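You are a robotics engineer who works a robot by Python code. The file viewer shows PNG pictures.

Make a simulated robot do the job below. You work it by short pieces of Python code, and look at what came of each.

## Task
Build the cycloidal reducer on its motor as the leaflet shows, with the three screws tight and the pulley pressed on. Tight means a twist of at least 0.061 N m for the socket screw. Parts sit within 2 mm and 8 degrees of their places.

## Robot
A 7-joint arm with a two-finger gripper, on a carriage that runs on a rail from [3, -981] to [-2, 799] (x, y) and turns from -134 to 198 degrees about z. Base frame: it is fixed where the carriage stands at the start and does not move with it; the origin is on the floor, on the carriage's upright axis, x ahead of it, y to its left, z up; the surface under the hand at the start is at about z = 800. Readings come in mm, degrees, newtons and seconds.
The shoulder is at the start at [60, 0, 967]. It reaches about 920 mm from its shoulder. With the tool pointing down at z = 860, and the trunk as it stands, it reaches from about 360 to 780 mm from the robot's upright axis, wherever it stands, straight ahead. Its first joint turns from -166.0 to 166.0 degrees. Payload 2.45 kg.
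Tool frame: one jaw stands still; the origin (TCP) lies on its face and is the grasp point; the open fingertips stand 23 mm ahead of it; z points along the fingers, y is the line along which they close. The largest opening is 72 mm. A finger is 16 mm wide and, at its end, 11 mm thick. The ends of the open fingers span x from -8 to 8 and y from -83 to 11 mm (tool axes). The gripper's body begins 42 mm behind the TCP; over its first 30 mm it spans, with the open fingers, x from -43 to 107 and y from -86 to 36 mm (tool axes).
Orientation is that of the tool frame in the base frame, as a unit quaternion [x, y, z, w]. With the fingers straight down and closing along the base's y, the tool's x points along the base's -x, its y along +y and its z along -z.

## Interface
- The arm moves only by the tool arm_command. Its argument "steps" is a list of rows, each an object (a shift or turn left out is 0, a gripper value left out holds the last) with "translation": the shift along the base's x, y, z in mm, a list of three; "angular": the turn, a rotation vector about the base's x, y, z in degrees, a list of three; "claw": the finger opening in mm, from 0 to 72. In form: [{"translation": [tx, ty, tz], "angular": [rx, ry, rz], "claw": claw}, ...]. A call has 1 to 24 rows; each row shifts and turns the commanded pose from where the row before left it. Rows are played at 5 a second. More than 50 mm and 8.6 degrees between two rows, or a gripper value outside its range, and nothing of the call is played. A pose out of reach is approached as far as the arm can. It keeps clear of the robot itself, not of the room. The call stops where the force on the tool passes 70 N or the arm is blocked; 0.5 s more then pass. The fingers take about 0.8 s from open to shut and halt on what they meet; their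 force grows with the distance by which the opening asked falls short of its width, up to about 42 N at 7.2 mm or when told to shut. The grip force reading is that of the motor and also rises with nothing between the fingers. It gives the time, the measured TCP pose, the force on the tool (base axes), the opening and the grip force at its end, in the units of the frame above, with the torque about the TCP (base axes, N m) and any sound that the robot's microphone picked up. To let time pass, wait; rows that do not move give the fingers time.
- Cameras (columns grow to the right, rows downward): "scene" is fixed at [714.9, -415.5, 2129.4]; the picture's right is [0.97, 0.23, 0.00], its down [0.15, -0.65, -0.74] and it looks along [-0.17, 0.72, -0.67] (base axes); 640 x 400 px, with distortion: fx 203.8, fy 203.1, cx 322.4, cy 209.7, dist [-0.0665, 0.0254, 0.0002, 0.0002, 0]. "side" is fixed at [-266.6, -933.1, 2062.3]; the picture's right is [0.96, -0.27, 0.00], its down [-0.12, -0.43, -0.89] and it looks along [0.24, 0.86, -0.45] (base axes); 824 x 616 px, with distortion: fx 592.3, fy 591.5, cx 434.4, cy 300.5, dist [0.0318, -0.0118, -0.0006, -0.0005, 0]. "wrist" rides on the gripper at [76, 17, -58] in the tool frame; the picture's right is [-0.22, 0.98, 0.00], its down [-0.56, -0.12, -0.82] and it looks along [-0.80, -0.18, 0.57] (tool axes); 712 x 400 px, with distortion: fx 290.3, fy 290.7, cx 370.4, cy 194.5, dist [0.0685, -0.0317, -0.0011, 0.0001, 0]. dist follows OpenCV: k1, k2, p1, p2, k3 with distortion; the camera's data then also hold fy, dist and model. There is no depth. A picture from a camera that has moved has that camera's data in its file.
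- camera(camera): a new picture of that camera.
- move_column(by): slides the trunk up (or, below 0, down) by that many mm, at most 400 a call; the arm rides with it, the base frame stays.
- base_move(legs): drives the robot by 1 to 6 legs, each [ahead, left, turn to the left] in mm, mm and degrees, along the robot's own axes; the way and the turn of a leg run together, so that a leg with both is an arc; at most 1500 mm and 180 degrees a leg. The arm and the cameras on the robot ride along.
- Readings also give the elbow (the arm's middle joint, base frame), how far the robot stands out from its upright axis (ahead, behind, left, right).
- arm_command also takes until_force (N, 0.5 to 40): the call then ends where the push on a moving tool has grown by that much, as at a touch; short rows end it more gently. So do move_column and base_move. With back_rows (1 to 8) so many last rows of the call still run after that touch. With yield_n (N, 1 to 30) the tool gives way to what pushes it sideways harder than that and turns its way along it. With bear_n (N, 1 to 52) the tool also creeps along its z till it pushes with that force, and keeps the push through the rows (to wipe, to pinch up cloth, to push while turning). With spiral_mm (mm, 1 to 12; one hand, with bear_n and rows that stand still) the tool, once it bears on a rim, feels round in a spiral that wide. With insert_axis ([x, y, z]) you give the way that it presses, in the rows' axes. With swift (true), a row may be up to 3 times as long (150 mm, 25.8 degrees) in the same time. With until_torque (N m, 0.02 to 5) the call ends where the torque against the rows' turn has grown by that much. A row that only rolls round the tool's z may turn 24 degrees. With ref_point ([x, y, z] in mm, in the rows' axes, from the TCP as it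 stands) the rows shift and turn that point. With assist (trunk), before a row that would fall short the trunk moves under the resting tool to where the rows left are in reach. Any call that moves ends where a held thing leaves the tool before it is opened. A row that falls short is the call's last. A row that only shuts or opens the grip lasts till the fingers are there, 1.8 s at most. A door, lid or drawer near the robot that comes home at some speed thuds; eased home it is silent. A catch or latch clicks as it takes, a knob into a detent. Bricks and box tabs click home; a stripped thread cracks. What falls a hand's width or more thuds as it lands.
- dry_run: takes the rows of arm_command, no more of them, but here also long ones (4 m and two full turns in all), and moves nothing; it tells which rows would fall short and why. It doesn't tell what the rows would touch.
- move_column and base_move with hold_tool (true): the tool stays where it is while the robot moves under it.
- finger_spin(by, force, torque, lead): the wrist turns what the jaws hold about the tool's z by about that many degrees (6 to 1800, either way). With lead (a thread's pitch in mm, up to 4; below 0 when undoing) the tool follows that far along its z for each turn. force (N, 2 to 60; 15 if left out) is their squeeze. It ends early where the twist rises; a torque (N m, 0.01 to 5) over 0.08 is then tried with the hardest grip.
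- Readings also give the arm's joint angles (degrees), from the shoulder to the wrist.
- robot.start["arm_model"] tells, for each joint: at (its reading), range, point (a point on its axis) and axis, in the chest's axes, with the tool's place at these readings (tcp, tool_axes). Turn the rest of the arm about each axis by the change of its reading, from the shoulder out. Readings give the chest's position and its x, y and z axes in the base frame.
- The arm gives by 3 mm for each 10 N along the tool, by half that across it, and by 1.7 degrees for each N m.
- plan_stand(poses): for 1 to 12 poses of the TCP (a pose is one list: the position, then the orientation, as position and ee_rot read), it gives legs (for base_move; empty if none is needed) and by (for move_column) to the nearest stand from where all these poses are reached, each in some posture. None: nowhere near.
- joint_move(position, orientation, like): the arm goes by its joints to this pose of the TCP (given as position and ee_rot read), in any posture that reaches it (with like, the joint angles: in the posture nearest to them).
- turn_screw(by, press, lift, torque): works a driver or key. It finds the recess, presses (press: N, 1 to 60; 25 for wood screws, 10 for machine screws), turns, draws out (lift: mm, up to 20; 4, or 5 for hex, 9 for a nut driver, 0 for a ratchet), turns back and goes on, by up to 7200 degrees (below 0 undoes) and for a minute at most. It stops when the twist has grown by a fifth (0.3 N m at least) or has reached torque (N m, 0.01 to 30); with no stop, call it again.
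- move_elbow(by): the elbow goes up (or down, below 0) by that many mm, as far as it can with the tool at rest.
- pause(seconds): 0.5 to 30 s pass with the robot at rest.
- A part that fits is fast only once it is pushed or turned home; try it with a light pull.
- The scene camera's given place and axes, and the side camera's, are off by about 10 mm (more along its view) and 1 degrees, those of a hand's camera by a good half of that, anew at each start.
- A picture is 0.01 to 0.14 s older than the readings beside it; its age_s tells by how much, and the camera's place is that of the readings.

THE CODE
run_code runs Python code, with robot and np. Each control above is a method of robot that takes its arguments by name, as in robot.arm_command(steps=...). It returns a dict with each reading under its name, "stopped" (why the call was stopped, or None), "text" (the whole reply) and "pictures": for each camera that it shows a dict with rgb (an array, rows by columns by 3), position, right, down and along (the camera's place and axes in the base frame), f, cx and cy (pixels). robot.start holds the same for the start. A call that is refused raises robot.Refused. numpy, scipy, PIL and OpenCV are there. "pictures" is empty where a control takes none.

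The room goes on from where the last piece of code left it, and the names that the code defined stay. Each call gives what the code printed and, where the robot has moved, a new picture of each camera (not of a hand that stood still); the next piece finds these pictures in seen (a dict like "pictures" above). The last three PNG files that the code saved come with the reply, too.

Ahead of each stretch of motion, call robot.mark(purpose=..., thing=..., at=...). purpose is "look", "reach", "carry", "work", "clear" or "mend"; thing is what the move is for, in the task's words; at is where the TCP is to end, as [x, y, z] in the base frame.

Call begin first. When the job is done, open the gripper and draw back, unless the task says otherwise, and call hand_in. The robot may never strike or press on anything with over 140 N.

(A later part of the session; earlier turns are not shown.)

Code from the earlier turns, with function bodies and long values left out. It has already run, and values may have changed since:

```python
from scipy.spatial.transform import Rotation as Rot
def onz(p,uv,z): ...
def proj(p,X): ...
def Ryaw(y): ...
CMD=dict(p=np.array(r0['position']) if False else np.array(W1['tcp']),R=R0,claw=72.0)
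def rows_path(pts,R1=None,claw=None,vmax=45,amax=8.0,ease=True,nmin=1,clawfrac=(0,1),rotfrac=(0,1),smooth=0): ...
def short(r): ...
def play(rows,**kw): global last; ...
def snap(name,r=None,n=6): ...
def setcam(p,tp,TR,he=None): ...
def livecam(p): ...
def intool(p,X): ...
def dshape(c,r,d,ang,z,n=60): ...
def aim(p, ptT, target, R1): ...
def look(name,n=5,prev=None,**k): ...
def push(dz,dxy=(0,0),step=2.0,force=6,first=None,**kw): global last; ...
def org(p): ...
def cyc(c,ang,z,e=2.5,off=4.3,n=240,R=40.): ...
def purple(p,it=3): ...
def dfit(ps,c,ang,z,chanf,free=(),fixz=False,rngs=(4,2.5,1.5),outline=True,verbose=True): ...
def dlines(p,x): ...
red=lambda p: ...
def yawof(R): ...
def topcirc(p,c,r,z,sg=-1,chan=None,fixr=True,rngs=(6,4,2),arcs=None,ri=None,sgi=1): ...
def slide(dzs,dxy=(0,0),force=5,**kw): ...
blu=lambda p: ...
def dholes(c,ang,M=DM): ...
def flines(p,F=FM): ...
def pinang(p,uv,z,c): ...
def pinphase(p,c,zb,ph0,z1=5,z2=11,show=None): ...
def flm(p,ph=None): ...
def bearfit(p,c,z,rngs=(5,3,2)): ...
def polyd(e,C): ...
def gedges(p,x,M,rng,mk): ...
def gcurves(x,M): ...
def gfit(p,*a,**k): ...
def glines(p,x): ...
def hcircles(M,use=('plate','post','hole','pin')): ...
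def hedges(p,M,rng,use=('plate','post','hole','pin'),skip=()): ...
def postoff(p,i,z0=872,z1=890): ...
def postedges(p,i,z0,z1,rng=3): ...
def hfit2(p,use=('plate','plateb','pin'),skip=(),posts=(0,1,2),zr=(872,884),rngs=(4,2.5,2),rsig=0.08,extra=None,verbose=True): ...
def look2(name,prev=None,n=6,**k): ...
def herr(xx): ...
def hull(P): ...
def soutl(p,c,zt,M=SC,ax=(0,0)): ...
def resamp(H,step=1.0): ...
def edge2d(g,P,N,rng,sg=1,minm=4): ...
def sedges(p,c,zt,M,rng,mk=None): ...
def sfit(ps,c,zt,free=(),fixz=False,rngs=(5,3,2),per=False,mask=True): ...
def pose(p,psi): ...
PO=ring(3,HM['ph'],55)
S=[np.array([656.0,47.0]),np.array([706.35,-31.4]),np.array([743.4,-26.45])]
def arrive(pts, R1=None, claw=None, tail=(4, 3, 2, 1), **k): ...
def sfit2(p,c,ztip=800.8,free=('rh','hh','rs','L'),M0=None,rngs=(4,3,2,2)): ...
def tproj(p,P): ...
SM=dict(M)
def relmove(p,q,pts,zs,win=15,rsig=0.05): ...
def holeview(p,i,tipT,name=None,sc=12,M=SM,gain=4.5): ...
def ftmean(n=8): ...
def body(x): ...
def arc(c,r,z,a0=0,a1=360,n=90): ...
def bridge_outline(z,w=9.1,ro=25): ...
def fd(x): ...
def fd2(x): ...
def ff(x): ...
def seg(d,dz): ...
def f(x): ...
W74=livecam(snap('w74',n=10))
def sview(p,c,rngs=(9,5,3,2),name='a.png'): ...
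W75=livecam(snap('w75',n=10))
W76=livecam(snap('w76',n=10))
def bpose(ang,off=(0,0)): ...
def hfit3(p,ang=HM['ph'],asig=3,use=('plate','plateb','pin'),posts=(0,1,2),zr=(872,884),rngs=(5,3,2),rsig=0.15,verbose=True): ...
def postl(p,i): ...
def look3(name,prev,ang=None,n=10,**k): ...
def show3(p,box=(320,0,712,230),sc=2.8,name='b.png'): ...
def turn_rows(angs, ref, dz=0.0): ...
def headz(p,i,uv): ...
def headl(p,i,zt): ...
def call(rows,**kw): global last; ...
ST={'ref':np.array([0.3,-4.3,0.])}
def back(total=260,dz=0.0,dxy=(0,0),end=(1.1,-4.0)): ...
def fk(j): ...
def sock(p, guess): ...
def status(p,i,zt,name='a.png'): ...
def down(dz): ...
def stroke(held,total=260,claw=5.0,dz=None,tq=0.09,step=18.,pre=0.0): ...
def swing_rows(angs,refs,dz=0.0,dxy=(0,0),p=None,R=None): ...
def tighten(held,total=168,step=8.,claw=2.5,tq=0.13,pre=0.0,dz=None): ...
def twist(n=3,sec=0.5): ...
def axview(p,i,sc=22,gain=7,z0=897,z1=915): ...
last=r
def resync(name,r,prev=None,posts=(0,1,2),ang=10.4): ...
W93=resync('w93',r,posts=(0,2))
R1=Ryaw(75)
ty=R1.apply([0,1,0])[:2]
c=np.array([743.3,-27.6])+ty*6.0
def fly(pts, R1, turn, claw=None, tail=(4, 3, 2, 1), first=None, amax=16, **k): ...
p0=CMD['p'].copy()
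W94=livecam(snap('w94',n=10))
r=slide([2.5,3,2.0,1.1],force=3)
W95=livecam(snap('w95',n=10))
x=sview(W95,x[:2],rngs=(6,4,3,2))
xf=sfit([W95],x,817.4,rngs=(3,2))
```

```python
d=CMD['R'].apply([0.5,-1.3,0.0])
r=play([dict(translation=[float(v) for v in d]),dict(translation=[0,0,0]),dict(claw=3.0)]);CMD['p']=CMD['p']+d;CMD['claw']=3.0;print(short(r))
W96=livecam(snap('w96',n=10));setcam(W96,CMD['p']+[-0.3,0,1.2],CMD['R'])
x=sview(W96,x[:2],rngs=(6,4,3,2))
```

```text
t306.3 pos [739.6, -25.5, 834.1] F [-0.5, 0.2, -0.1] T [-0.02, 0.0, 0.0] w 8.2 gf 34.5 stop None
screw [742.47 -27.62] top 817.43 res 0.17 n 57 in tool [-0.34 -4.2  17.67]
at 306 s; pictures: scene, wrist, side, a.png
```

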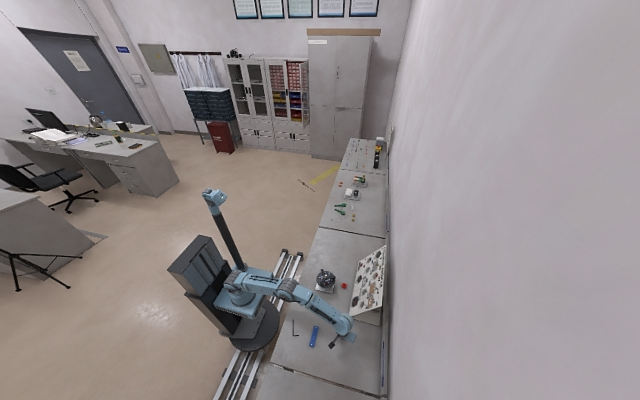

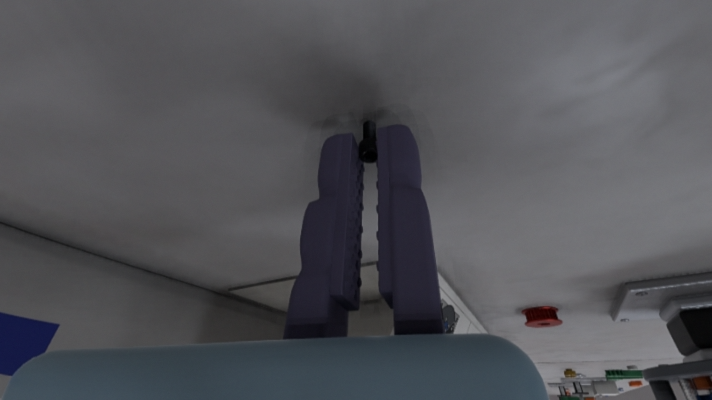

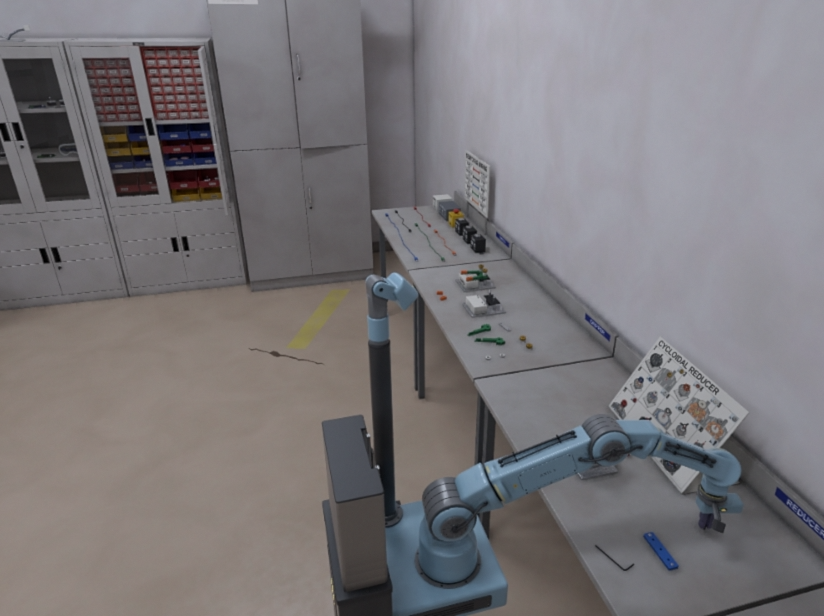

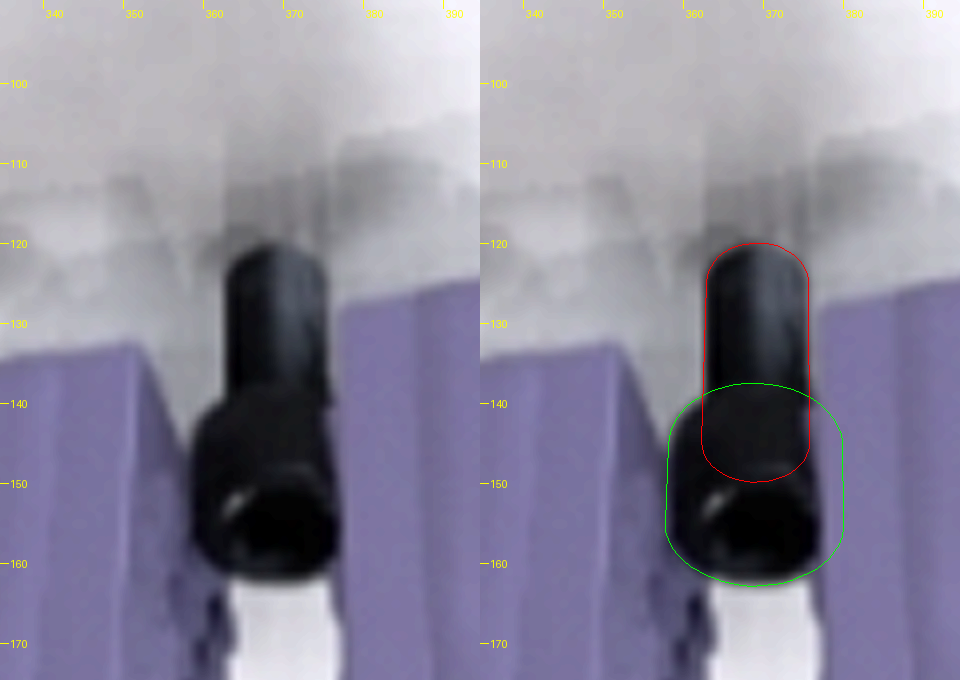

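```python
tipT=np.array([-0.1,-4.1,34.0])
R1=Ryaw(5)
tgt=np.r_[PO[1]+[-0.2,-0.1],906.2]-R1.apply(tipT)-[-0.3,0.6,1.0]
robot.mark(purpose='carry',thing='socket screw',at=[float(tgt[0]),float(tgt[1]),928.0])
p0=CMD['p'].copy()
arrive([p0+[0,0,30],[630,170,962],np.r_[tgt[:2]+[2,-4],964],tgt],R1,smooth=30,rotfrac=(0.1,0.9))
print(last['joint angles'],last['elbow'])
W97=livecam(snap('w97',n=10));setcam(W97,CMD['p']+[-0.3,0.6,1.0],CMD['R']);hfit3(W97,10.45,asig=0.3,rngs=(6,4,2.5,2),posts=(1,2))
print(np.round(W97['tp']+W97['TR'].apply(tipT),2),'post',PO[1].round(2))
holeview(W97,1,tipT);show3(W97,(60,0,460,240),2.7)
```

```text
17 rows t310.0 pos [542.8, 325.4, 941.2] F [0.3, 0.4, -0.2] T [0.0, 0.04, -0.01] w 8.2 gf 34.5 stop None
[-47.8, 37.7, -30.0, 91.2, 3.1, 66.6, -12.1] [260.3, 258.4, 1269.1]
dev [ 1.03  0.36  0.88 -0.09  0.06 -0.12 10.84 -0.04 -0.6 ] sd [0.17 0.14 0.21 0.14] posts [ 0.29  0.11 -0.48  0.01] plate [('plate', 51, np.float64(0.25)), ('plateb', 39, np.float64(0.17))] holes [array([-0.63,  0.08]), array([-0.93, -0.76]), array([-0.04, -0.6 ])]
[542.35 322.32 906.09] post [541.27 322.72]
at 310 s; pictures: scene, wrist, side, a.png, b.png
```

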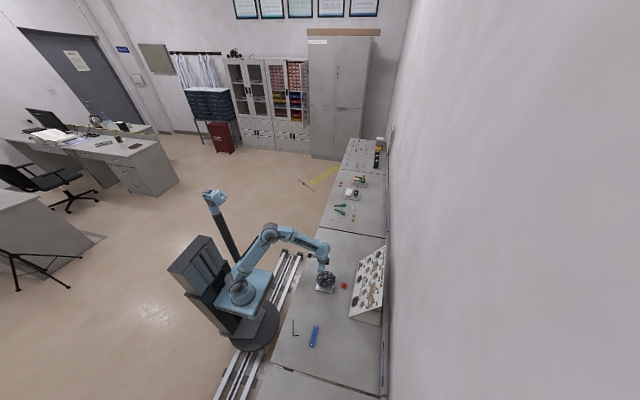

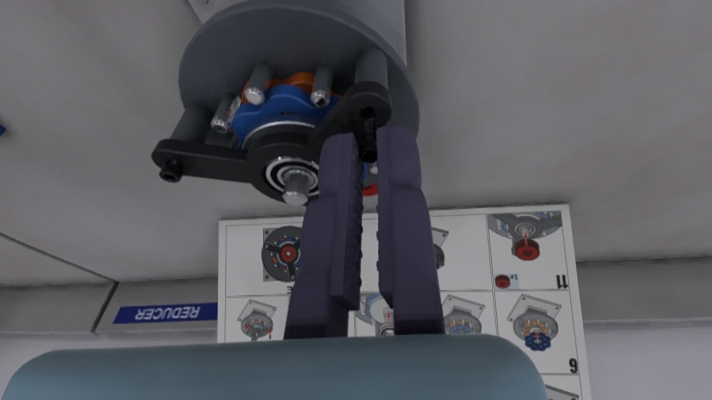

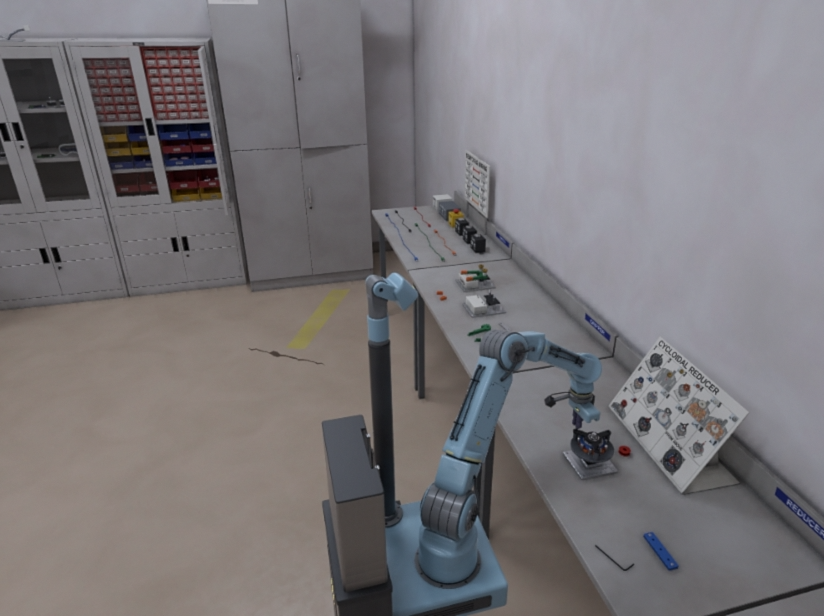

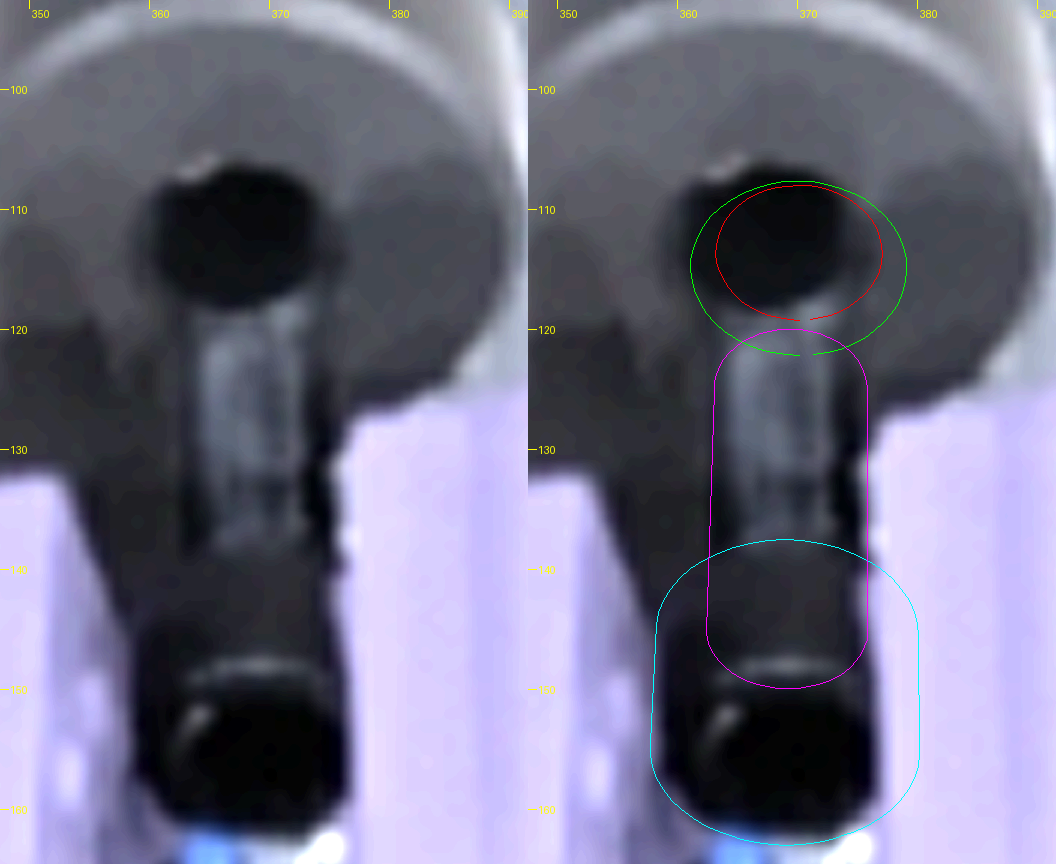

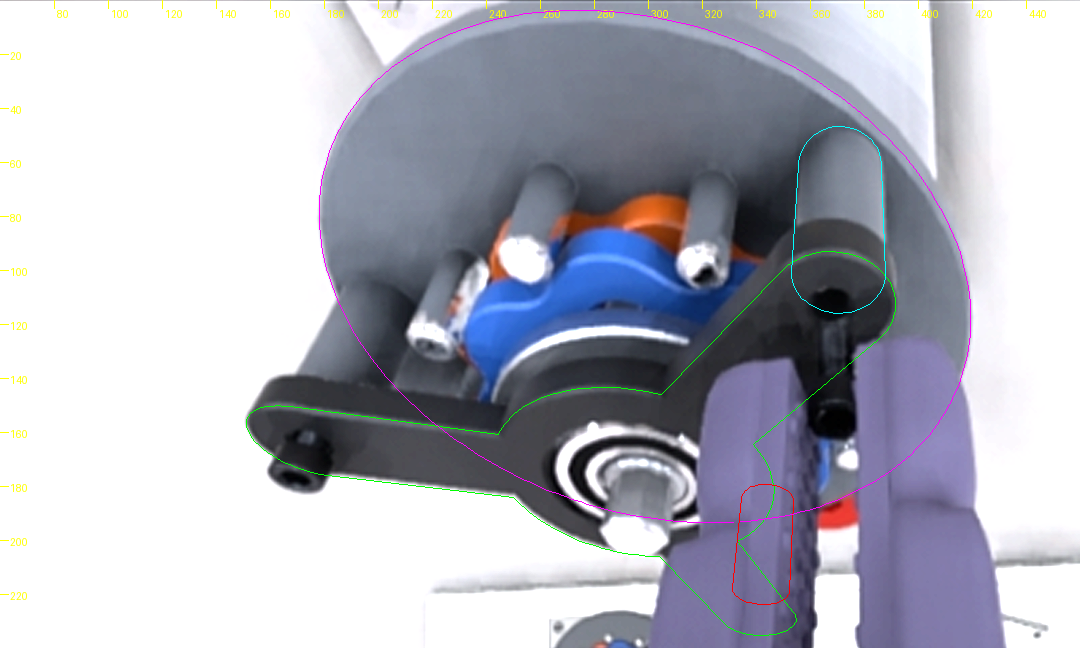

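```python
h=onz(W97,(366.8,112.4),901.6);print('hole',h.round(2),(h[:2]-PO[1]).round(2))
tip=W97['tp']+W97['TR'].apply(tipT)
d1=(h[:2]*0.7+PO[1]*0.3-tip[:2])*0.85;d2=(PO[1]-h[:2])*0.6
rows=[dict(translation=[float(v) for v in t]) for t in ([*d1,-1.0],[0,0,-2],[0,0,-2],[0,0,-1.5],[*d2,-1.0])]
r=play(rows,until_force=4);print(short(r))
CMD['p']=CMD['p']+np.sum([q['translation'] for q in rows],0)
W98=look3('w98',W97,10.6,asig=0.4,posts=(1,2))
print(np.round(W98['tp']+W98['TR'].apply(tipT),2),'post',PO[1].round(2));holeview(W98,1,tipT)
```

```text
hole [540.47 321.53 901.6 ] [-0.8  -1.19]
t311.2 pos [540.7, 326.5, 934.1] F [1.5, 0.2, 0.5] T [-0.03, -0.03, -0.02] w 8.2 gf 35.0 stop None
dev [ 0.5   0.39  2.   -0.11  0.01 -0.07 10.97 -0.   -0.59] sd [0.16 0.13 0.22 0.15] posts [ 0.24  0.16 -0.35  0.02] plate [('plate', 39, np.float64(0.2)), ('plateb', 55, np.float64(0.18))] holes [array([-0.72,  0.25]), array([-1.09, -0.8 ]), array([-0.  , -0.59])]
[540.94 322.68 899.7 ] post [541.27 322.72]
at 311 s; pictures: scene, wrist, side, a.png
```

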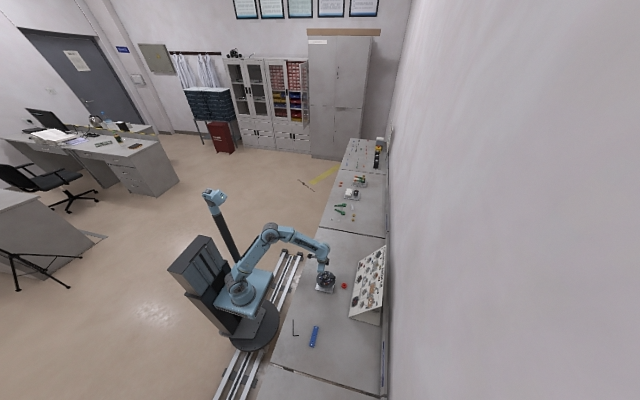

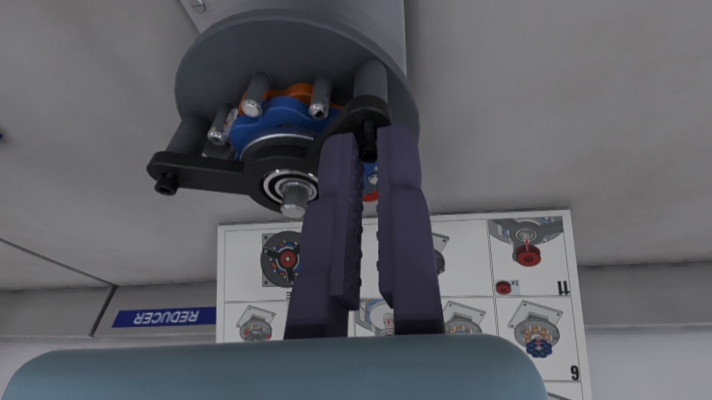

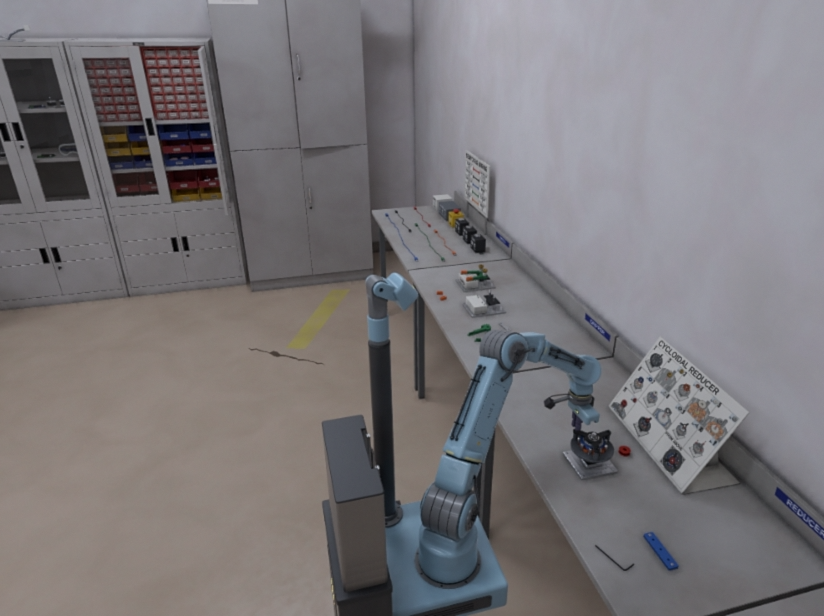

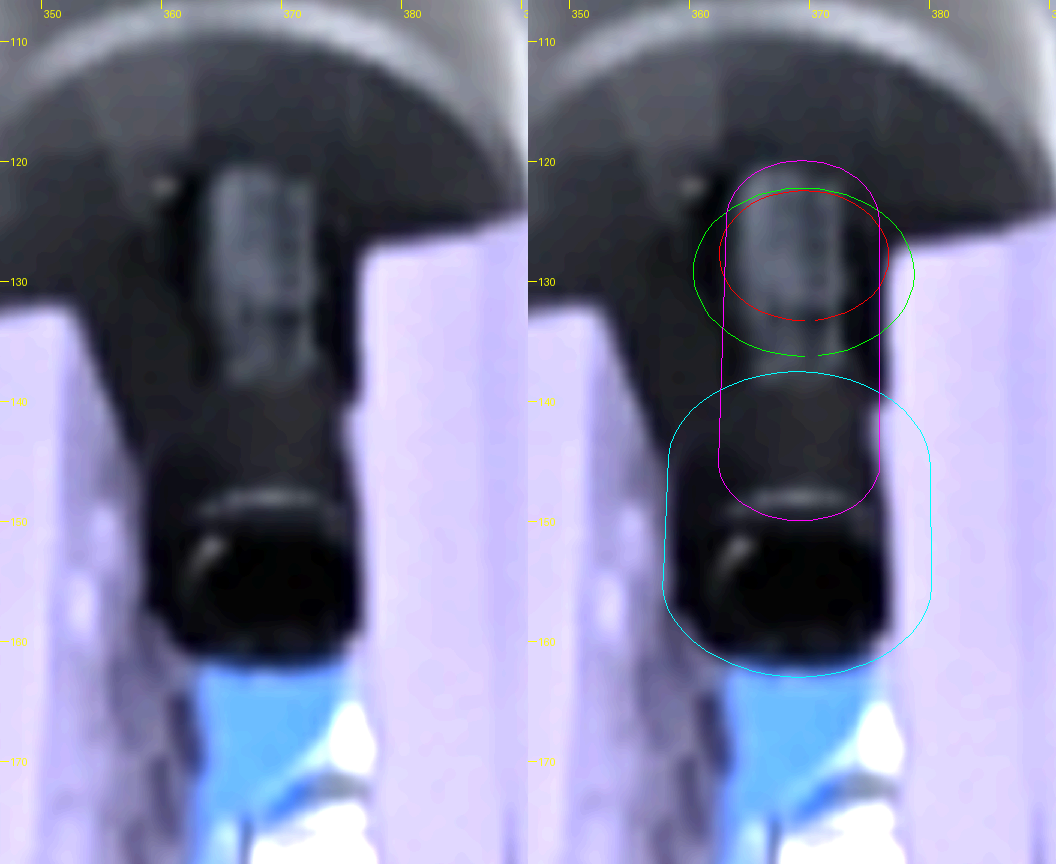

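```python
r=slide([1.2,1.6,1.3,1,0.8,0.7],dxy=(0.25,0.0),force=3)
W99=look3('w99',W98,10.6,asig=0.4,posts=(1,2))
print(np.round(W99['tp']+W99['TR'].apply(tipT),2),'post',PO[1].round(2));holeview(W99,1,tipT)
```

```text
t312.9 pos [541.0, 325.1, 929.1] F [0.2, -0.6, -0.2] T [-0.05, -0.02, 0.03] w 8.2 gf 33.8 stop stopped in row 6: the force on the tool changed by as much as was asked; the commanded pose now lies on the row's line, as far along as the tool got
dev [ 0.6   0.09  0.16 -0.07  0.   -0.01 10.74 -0.08 -0.3 ] sd [0.16 0.12 0.22 0.15] posts [ 0.19  0.16 -0.26 -0.02] plate [('plate', 39, np.float64(0.17)), ('plateb', 56, np.float64(0.18))] holes [array([-0.55,  0.26]), array([-0.79, -0.43]), array([-0.08, -0.3 ])]
[541.3  322.41 894.57] post [541.27 322.72]
at 313 s; pictures: scene, wrist, side, a.png
```

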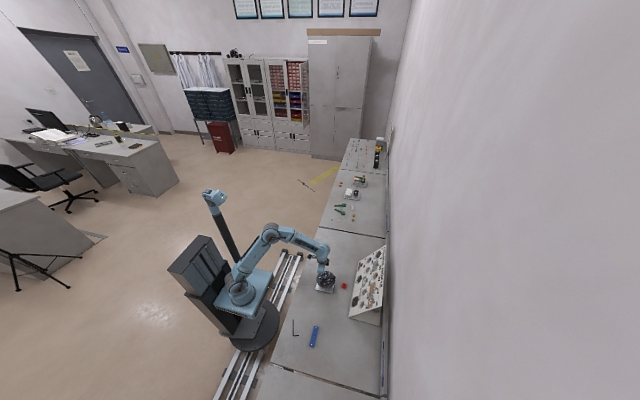

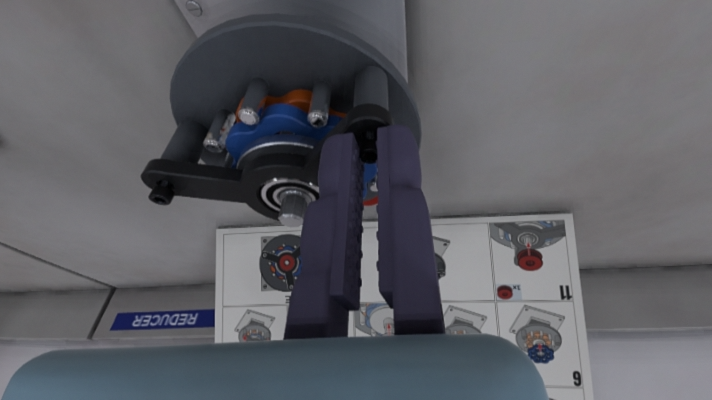

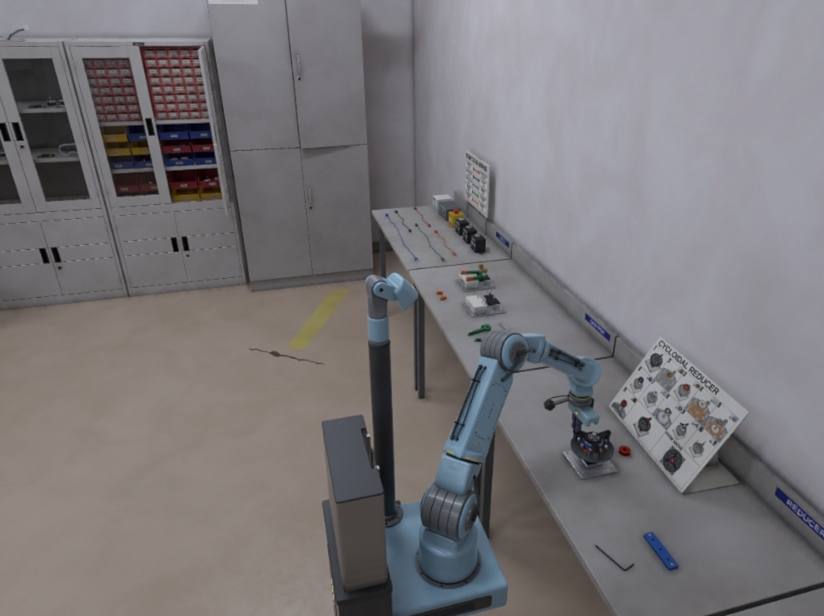

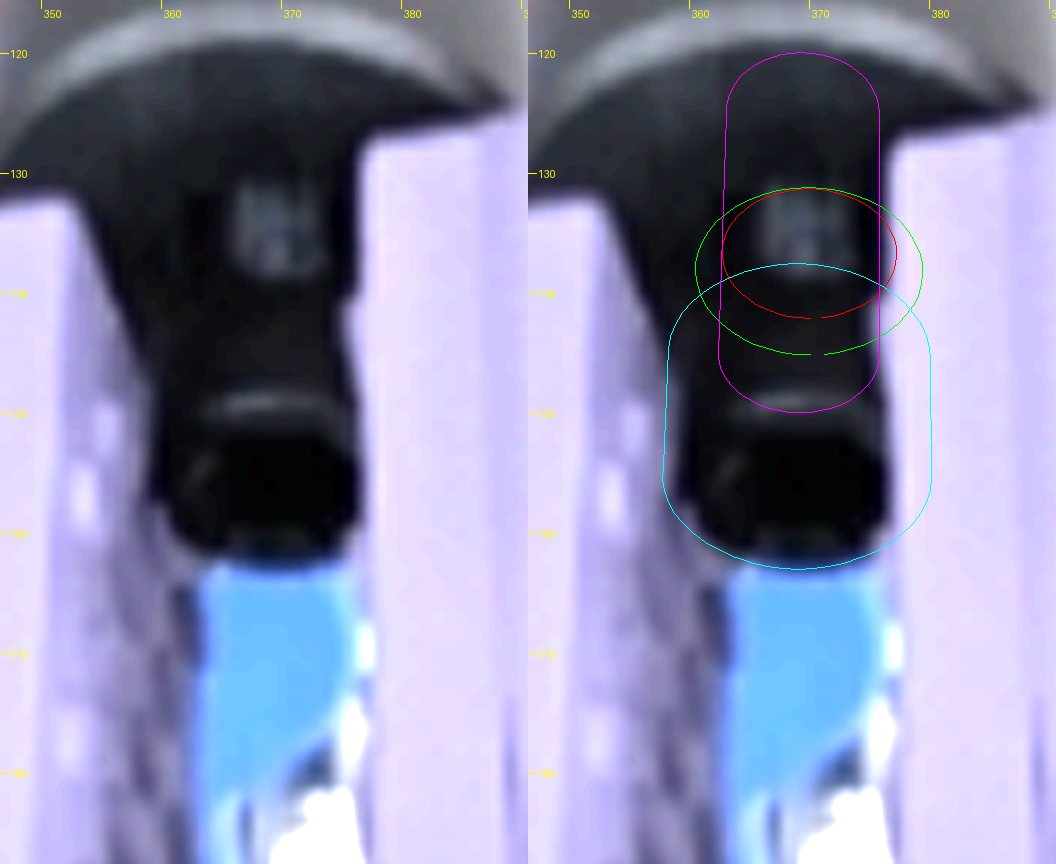

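```python
robot.mark(purpose='work',thing='socket screw',at=[544.0,320.0,925.5])
CMD['p'][2]=W99['tp'][2]-1.0;W99['cmd']=(CMD['p'].copy(),CMD['R'])
ST['ref']=np.array([-0.1,-3.9,0.])
r=stroke((-0.1,-3.9),total=140,claw=None,dz=-0.6)
W100=look3('w100',W99,10.55,asig=0.3,posts=(1,2,0),rsig=0.2);zt,t=status(W100,1,910.8)
print(r['joint angles'],r['elbow'])
```

```text
turn t315.1 pos [544.5, 320.9, 927.6] F [-1.1, -1.7, -1.1] T [-0.03, -0.09, 0.03] w 8.2 gf 34.0 stop None yaw -135.3
dev [ 0.61  0.25  1.04  0.2   0.32  0.12 10.85  0.27 -0.2 ] sd [0.15 0.15 0.11 0.13] posts [-0.06  0.   -0.27  0.06] plate [('plate', 54, np.float64(0.22))] holes [array([-0.33,  0.5 ]), array([-0.63, -0.37]), array([ 0.27, -0.2 ])]
head top [541.26 322.73 910.77] axis in tool [-0.14 -3.78 17.26] tp [544.15 320.09 928.  ]
[-65.8, 54.9, -68.7, 91.9, 28.8, 85.4, 97.3] [234.3, 360.0, 1189.6]
at 315 s; pictures: scene, wrist, side, a.png
```

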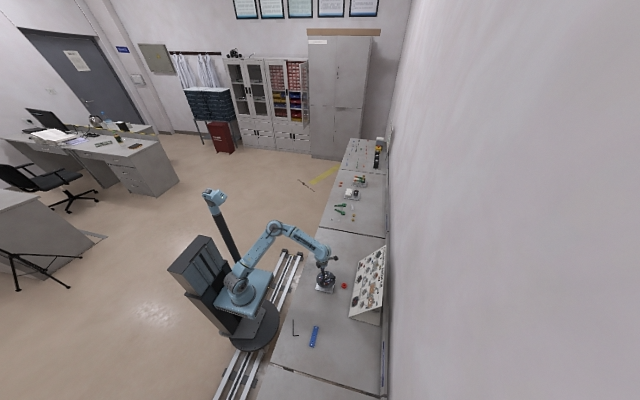

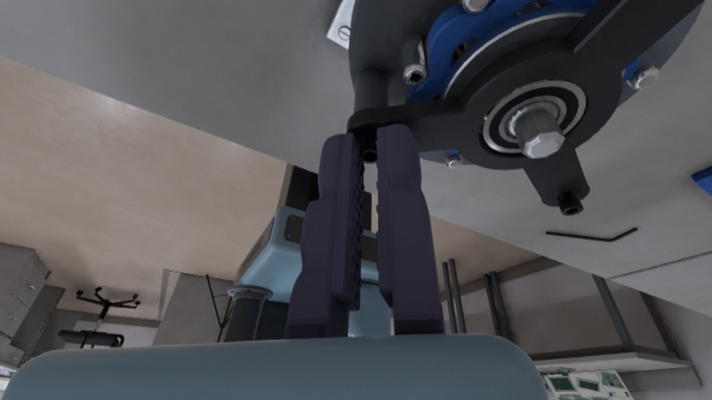

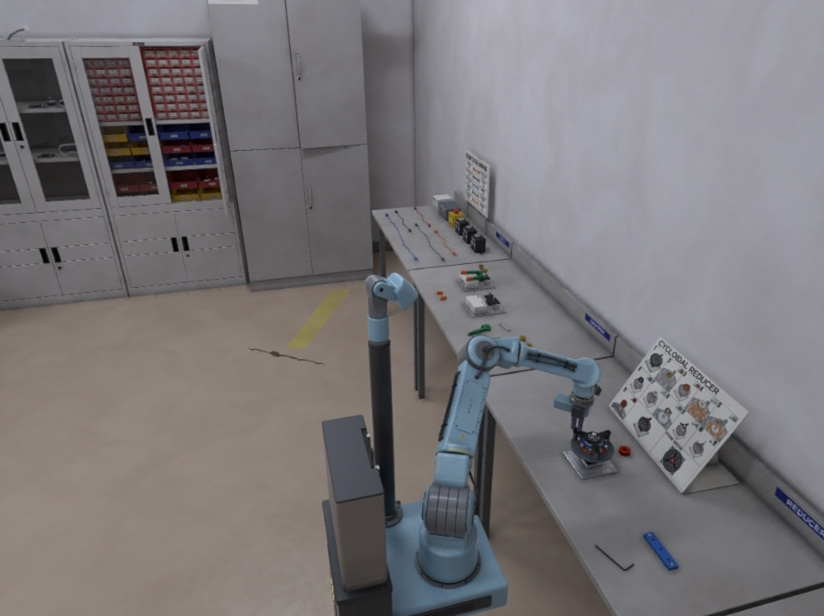

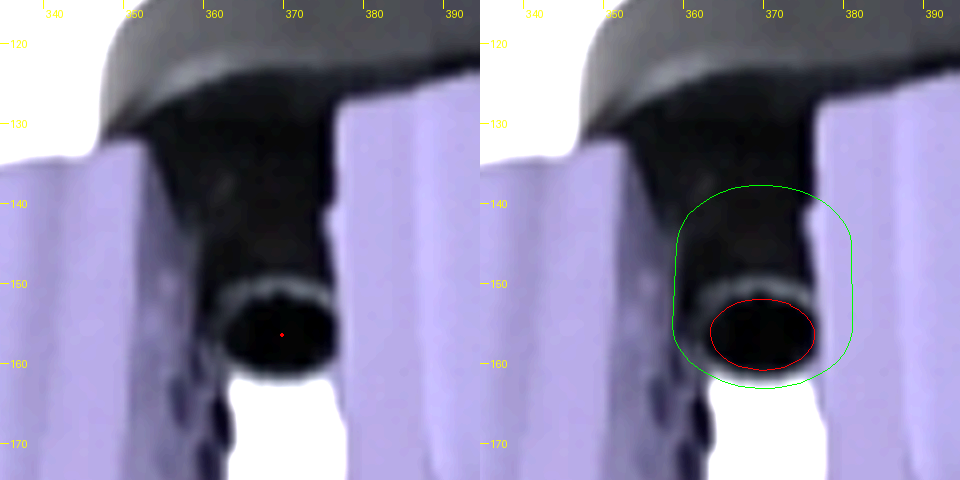

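```python
r=back(275,dz=0.3,end=(0.8,-4.0))
W101=look3('w101',W99,10.6,asig=0.1,posts=(1,),rsig=0.12);zt,t=status(W101,1,910.77)
print('by socket alone',intool(W101,onz(W101,sock(W101,proj(W101,[*PO[1],910.77])[0]),W101['tp'][2]-18.0)).round(2))
```

```text
back t318.8 pos [537.9, 320.1, 926.8] F [0.5, -0.2, -0.5] T [0.0, 0.0, 0.01] w 16.0 gf 0.1 stop None j7 -123.6 elb 1276.9
dev [-0.13  0.83  1.06 -0.07  0.01  0.02 10.58 -0.07 -0.31] sd [0.22 0.3  0.32 0.09] posts [] plate [('plate', 48, np.float64(0.11))] holes [array([-0.37,  0.04]), array([-0.53, -0.4 ]), array([-0.07, -0.31])]
head top [541.67 323.01 911.07] axis in tool [ 1.69 -3.99 17.26] tp [537.41 320.77 928.33]
by socket alone [ 1.05 -4.67 18.  ]
at 319 s; pictures: scene, wrist, side, a.png
```

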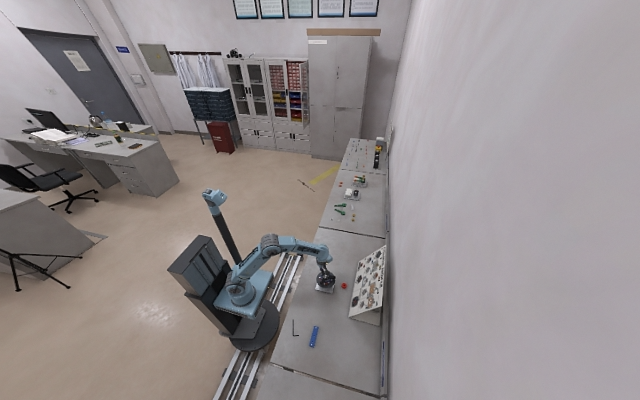

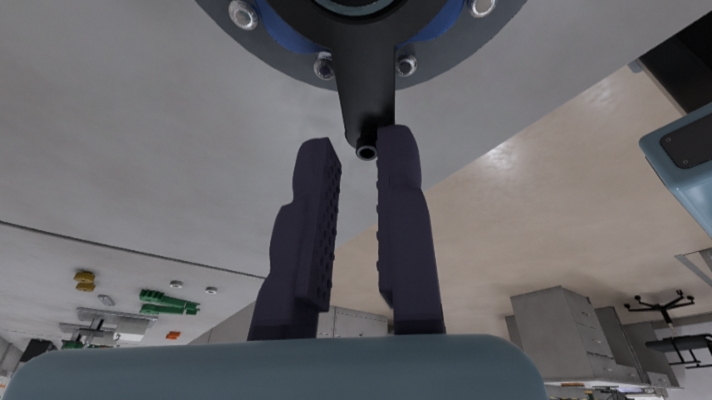

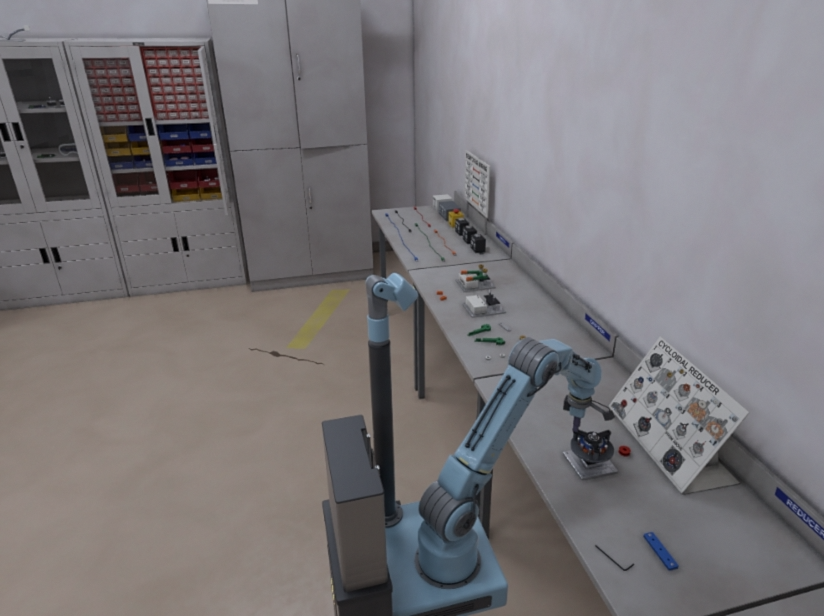

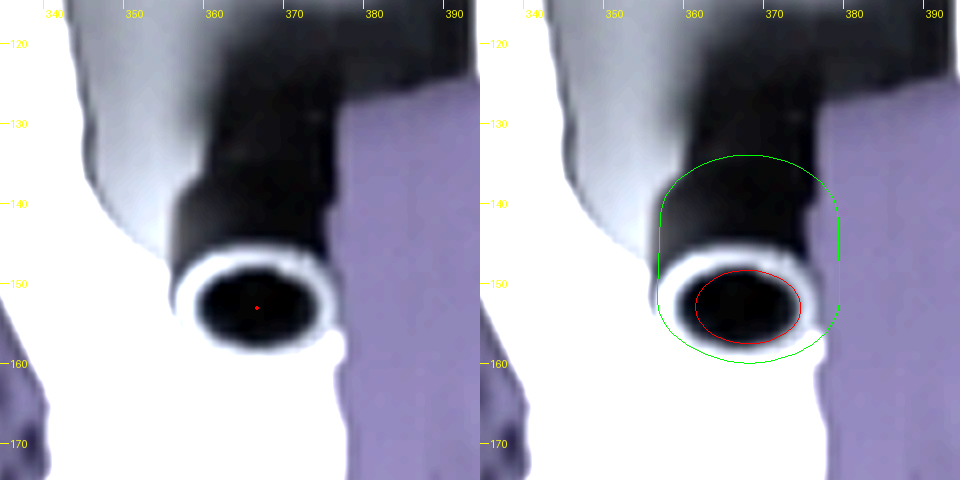

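```python
NV=[102]
def cycle(i,zexp,held,prev,total=275,posts=(1,2,0),want=18.0,endx=0.0,goback=True):
    r=stroke((held,-3.9),total=total,claw=4.5,dz=-0.6)
    if r['stopped']: return None
    p=look3('w%d'%NV[0],prev,10.6,asig=0.2,posts=posts,rsig=0.2,verbose=False);NV[0]+=1
    zt,t=status(p,i,zexp);free=t[2]-0.3*r['contact_force'][2]
    print('   dev',(p['tp']-p['cmd'][0]).round(2),'free depth %.1f'%free)
    if abs(zt-zexp)>0.8 or abs(t[0])>2.5: return None
    if goback:
        r=back(total,dz=float(np.clip(want-free,-2,1.5)),end=(endx,-4.0))
        if r['stopped']: return None
        q=livecam(snap('w%d'%NV[0],n=8));NV[0]+=1
        uv=sock(q,(367,153));tt=intool(q,onz(q,uv,q['tp'][2]-want));print('   socket',uv.round(1),'in tool if depth as wanted',tt.round(2))
        return p,zt,tt
    return p,zt,None
o=cycle(1,910.15,1.2,W100)
if o: o=cycle(1,o[1]-0.61,float(np.clip(o[2][0],-1,1)),o[0])
```

```text
turn t323.0 pos [543.1, 319.3, 928.5] F [-1.3, -2.3, -0.6] T [-0.06, 0.01, 0.03] w 7.9 gf 13.0 stop None yaw -135.3
head top [541.38 322.53 910.18] axis in tool [ 1.38 -3.81 17.76] tp [543.02 319.05 927.94]
   dev [0.38 0.21 1.27] free depth 17.9
back t326.7 pos [538.7, 319.3, 927.2] F [-0.7, -1.4, 0.3] T [-0.06, 0.03, 0.02] w 15.0 gf 0.0 stop None j7 -124.3 elb 1278.8
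   socket [368.  155.7] in tool if depth as wanted [-0.43 -4.52 18.  ]
turn t330.9 pos [543.7, 320.4, 925.8] F [-3.8, -4.0, -1.0] T [-0.13, 0.03, 0.03] w 8.0 gf 32.6 stop None yaw -135.3
head top [541.32 322.63 909.72] axis in tool [ 0.54 -3.92 17.35] tp [543.75 319.6  927.06]
   dev [ 0.01 -0.33  1.  ] free depth 17.6
back t335.4 pos [539.0, 319.1, 928.8] F [-0.9, 0.1, -0.7] T [0.01, -0.03, 0.0] w 15.2 gf 0.1 stop None j7 -124.3 elb 1278.1
   socket [366.7 154.4] in tool if depth as wanted [ 0.38 -4.82 18.  ]
at 335 s; pictures: scene, wrist, side, a.png
```

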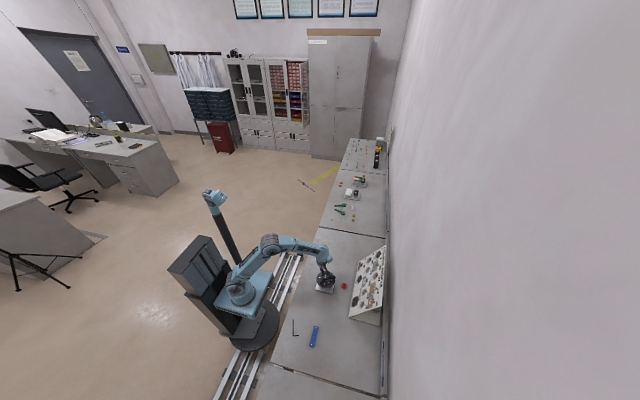

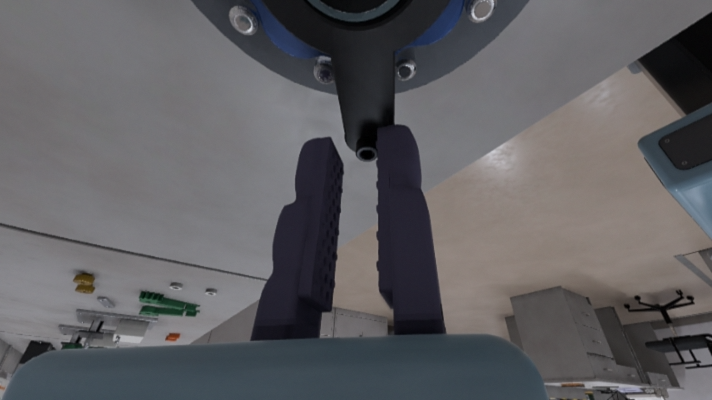

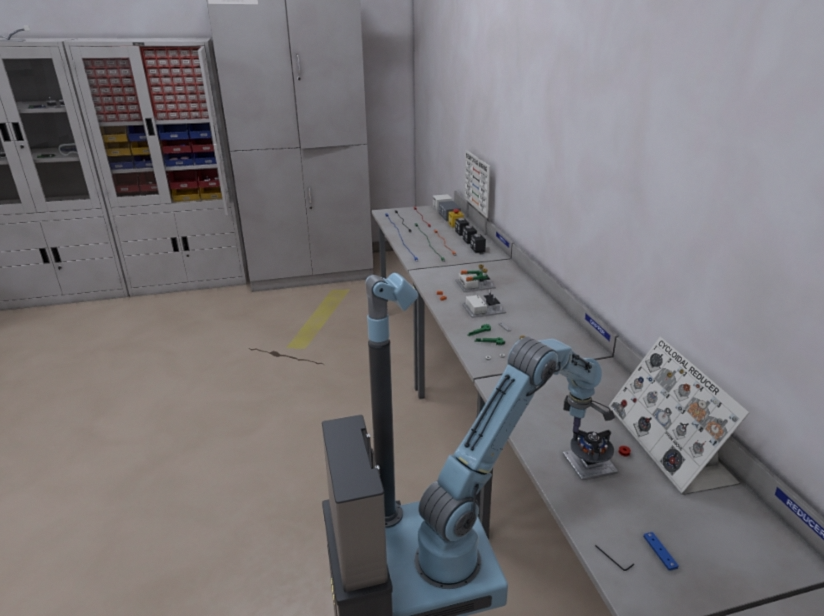

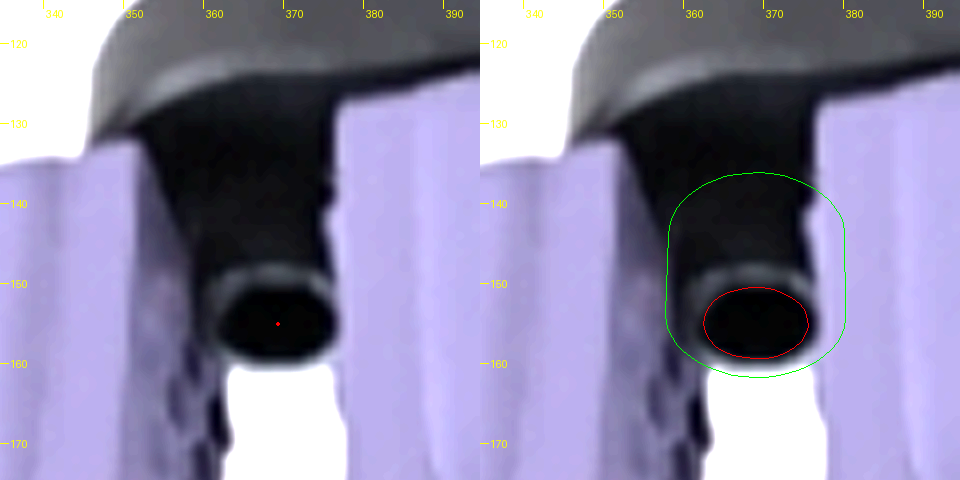

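```python
for k in range(3):
    if o: o=cycle(1,o[1]-0.61,float(np.clip(o[2][0]+0.2,-1,1)),o[0],want=18.0 if k<1 else 18.3)
```

```text
turn t339.6 pos [543.7, 320.1, 927.3] F [-1.8, -1.9, 0.5] T [-0.12, 0.1, 0.04] w 8.1 gf 31.9 stop None yaw -135.3
head top [541.32 322.63 908.98] axis in tool [ 0.48 -3.74 17.26] tp [543.66 319.73 926.23]
   dev [0.62 0.49 0.47] free depth 17.1
back t343.2 pos [539.5, 319.3, 926.3] F [-0.3, 0.1, -0.7] T [0.04, 0.02, -0.01] w 15.9 gf 0.0 stop None j7 -123.6 elb 1278.2
   socket [367.6 155.5] in tool if depth as wanted [-0.25 -4.62 18.  ]
turn t347.6 pos [545.1, 320.2, 927.2] F [0.4, -1.1, 0.4] T [-0.01, 0.02, -0.01] w 8.3 gf 14.6 stop None yaw -135.0
head top [541.32 322.63 908.27] axis in tool [-0.28 -4.07 18.44] tp [544.44 320.02 926.69]
   dev [0.9  0.39 0.63] free depth 18.3
back t351.1 pos [538.2, 320.4, 926.3] F [-0.6, -0.8, 0.9] T [-0.06, 0.02, -0.01] w 15.2 gf 0.0 stop None j7 -123.5 elb 1277.4
   socket [367.8 153. ] in tool if depth as wanted [ 0.64 -4.37 18.3 ]
turn t355.4 pos [544.0, 320.3, 926.9] F [-0.5, -0.4, -0.5] T [-0.06, 0.0, 0.03] w 7.8 gf 33.1 stop None yaw -135.3
head top [541.33 322.61 907.75] axis in tool [ 0.87 -3.83 18.41] tp [543.42 319.35 926.14]
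   dev [0.58 0.32 0.68] free depth 18.6
back t358.9 pos [537.9, 320.8, 926.1] F [-1.2, -0.3, 0.6] T [-0.02, 0.03, 0.01] w 14.8 gf 0.0 stop None j7 -123.1 elb 1279.3
   socket [368.  151.8] in tool if depth as wanted [ 1.21 -4.16 18.3 ]
at 359 s; pictures: scene, wrist, side, a.png
```

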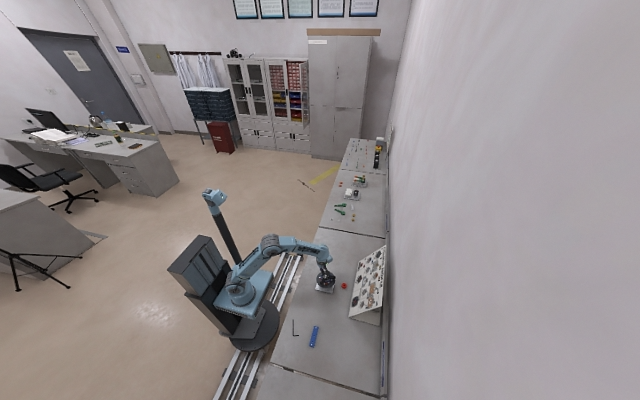

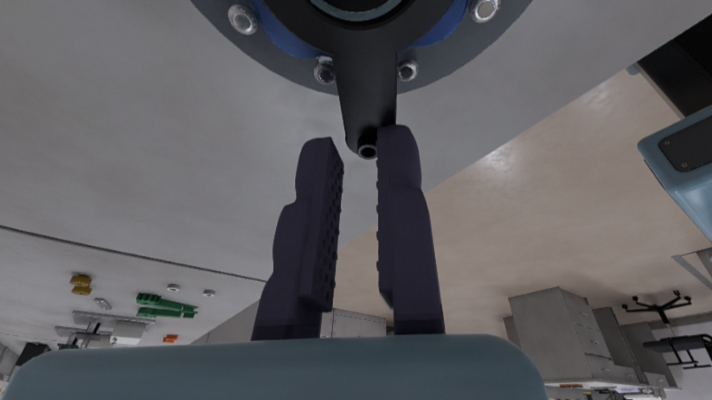

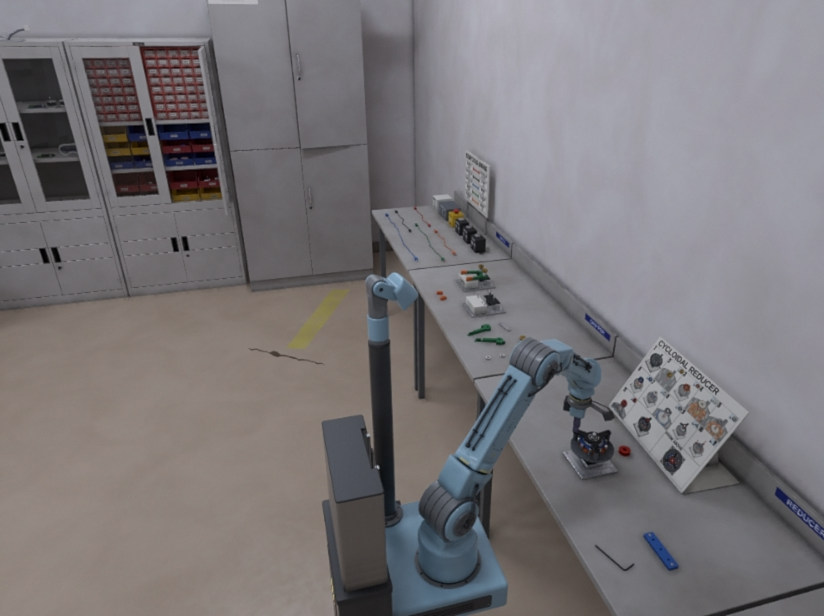

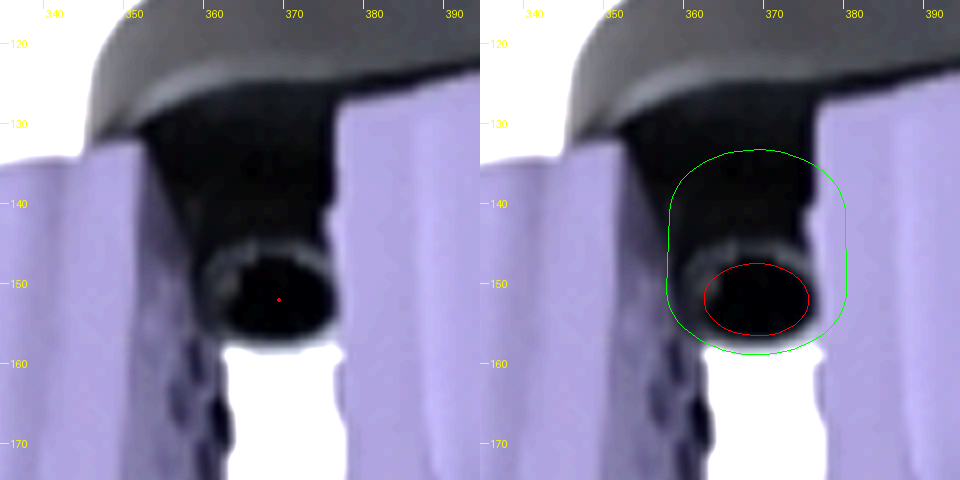

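```python
r=tighten((1.0,-3.9),total=230,step=11.5,claw=0,tq=0.07,dz=-0.3)
W112=look3('w112',o[0],10.6,asig=0.2,posts=(1,2,0),rsig=0.2);zt,t=status(W112,1,907.3)
```

```text
tighten t363.9 pos [545.7, 321.9, 925.7] F [-1.1, 1.2, -0.1] T [0.03, 0.0, 0.01] w 7.7 gf 41.9 stop None yaw -90.2 turned 230.2
dev [ 0.08  0.2   0.61 -0.15  0.08  0.07 10.58 -0.31 -0.14] sd [0.15 0.14 0.17 0.12] posts [ 0.08  0.23  0.04 -0.04] plate [('plate', 36, np.float64(0.2)), ('plateb', 29, np.float64(0.15))] holes [array([-0.61,  0.22]), array([-0.77, -0.22]), array([-0.31, -0.14])]
head top [540.42 322.93 907.23] axis in tool [ 1.13 -3.43 18.24] tp [544.72 321.64 925.48]
at 364 s; pictures: scene, wrist, side, a.png
```

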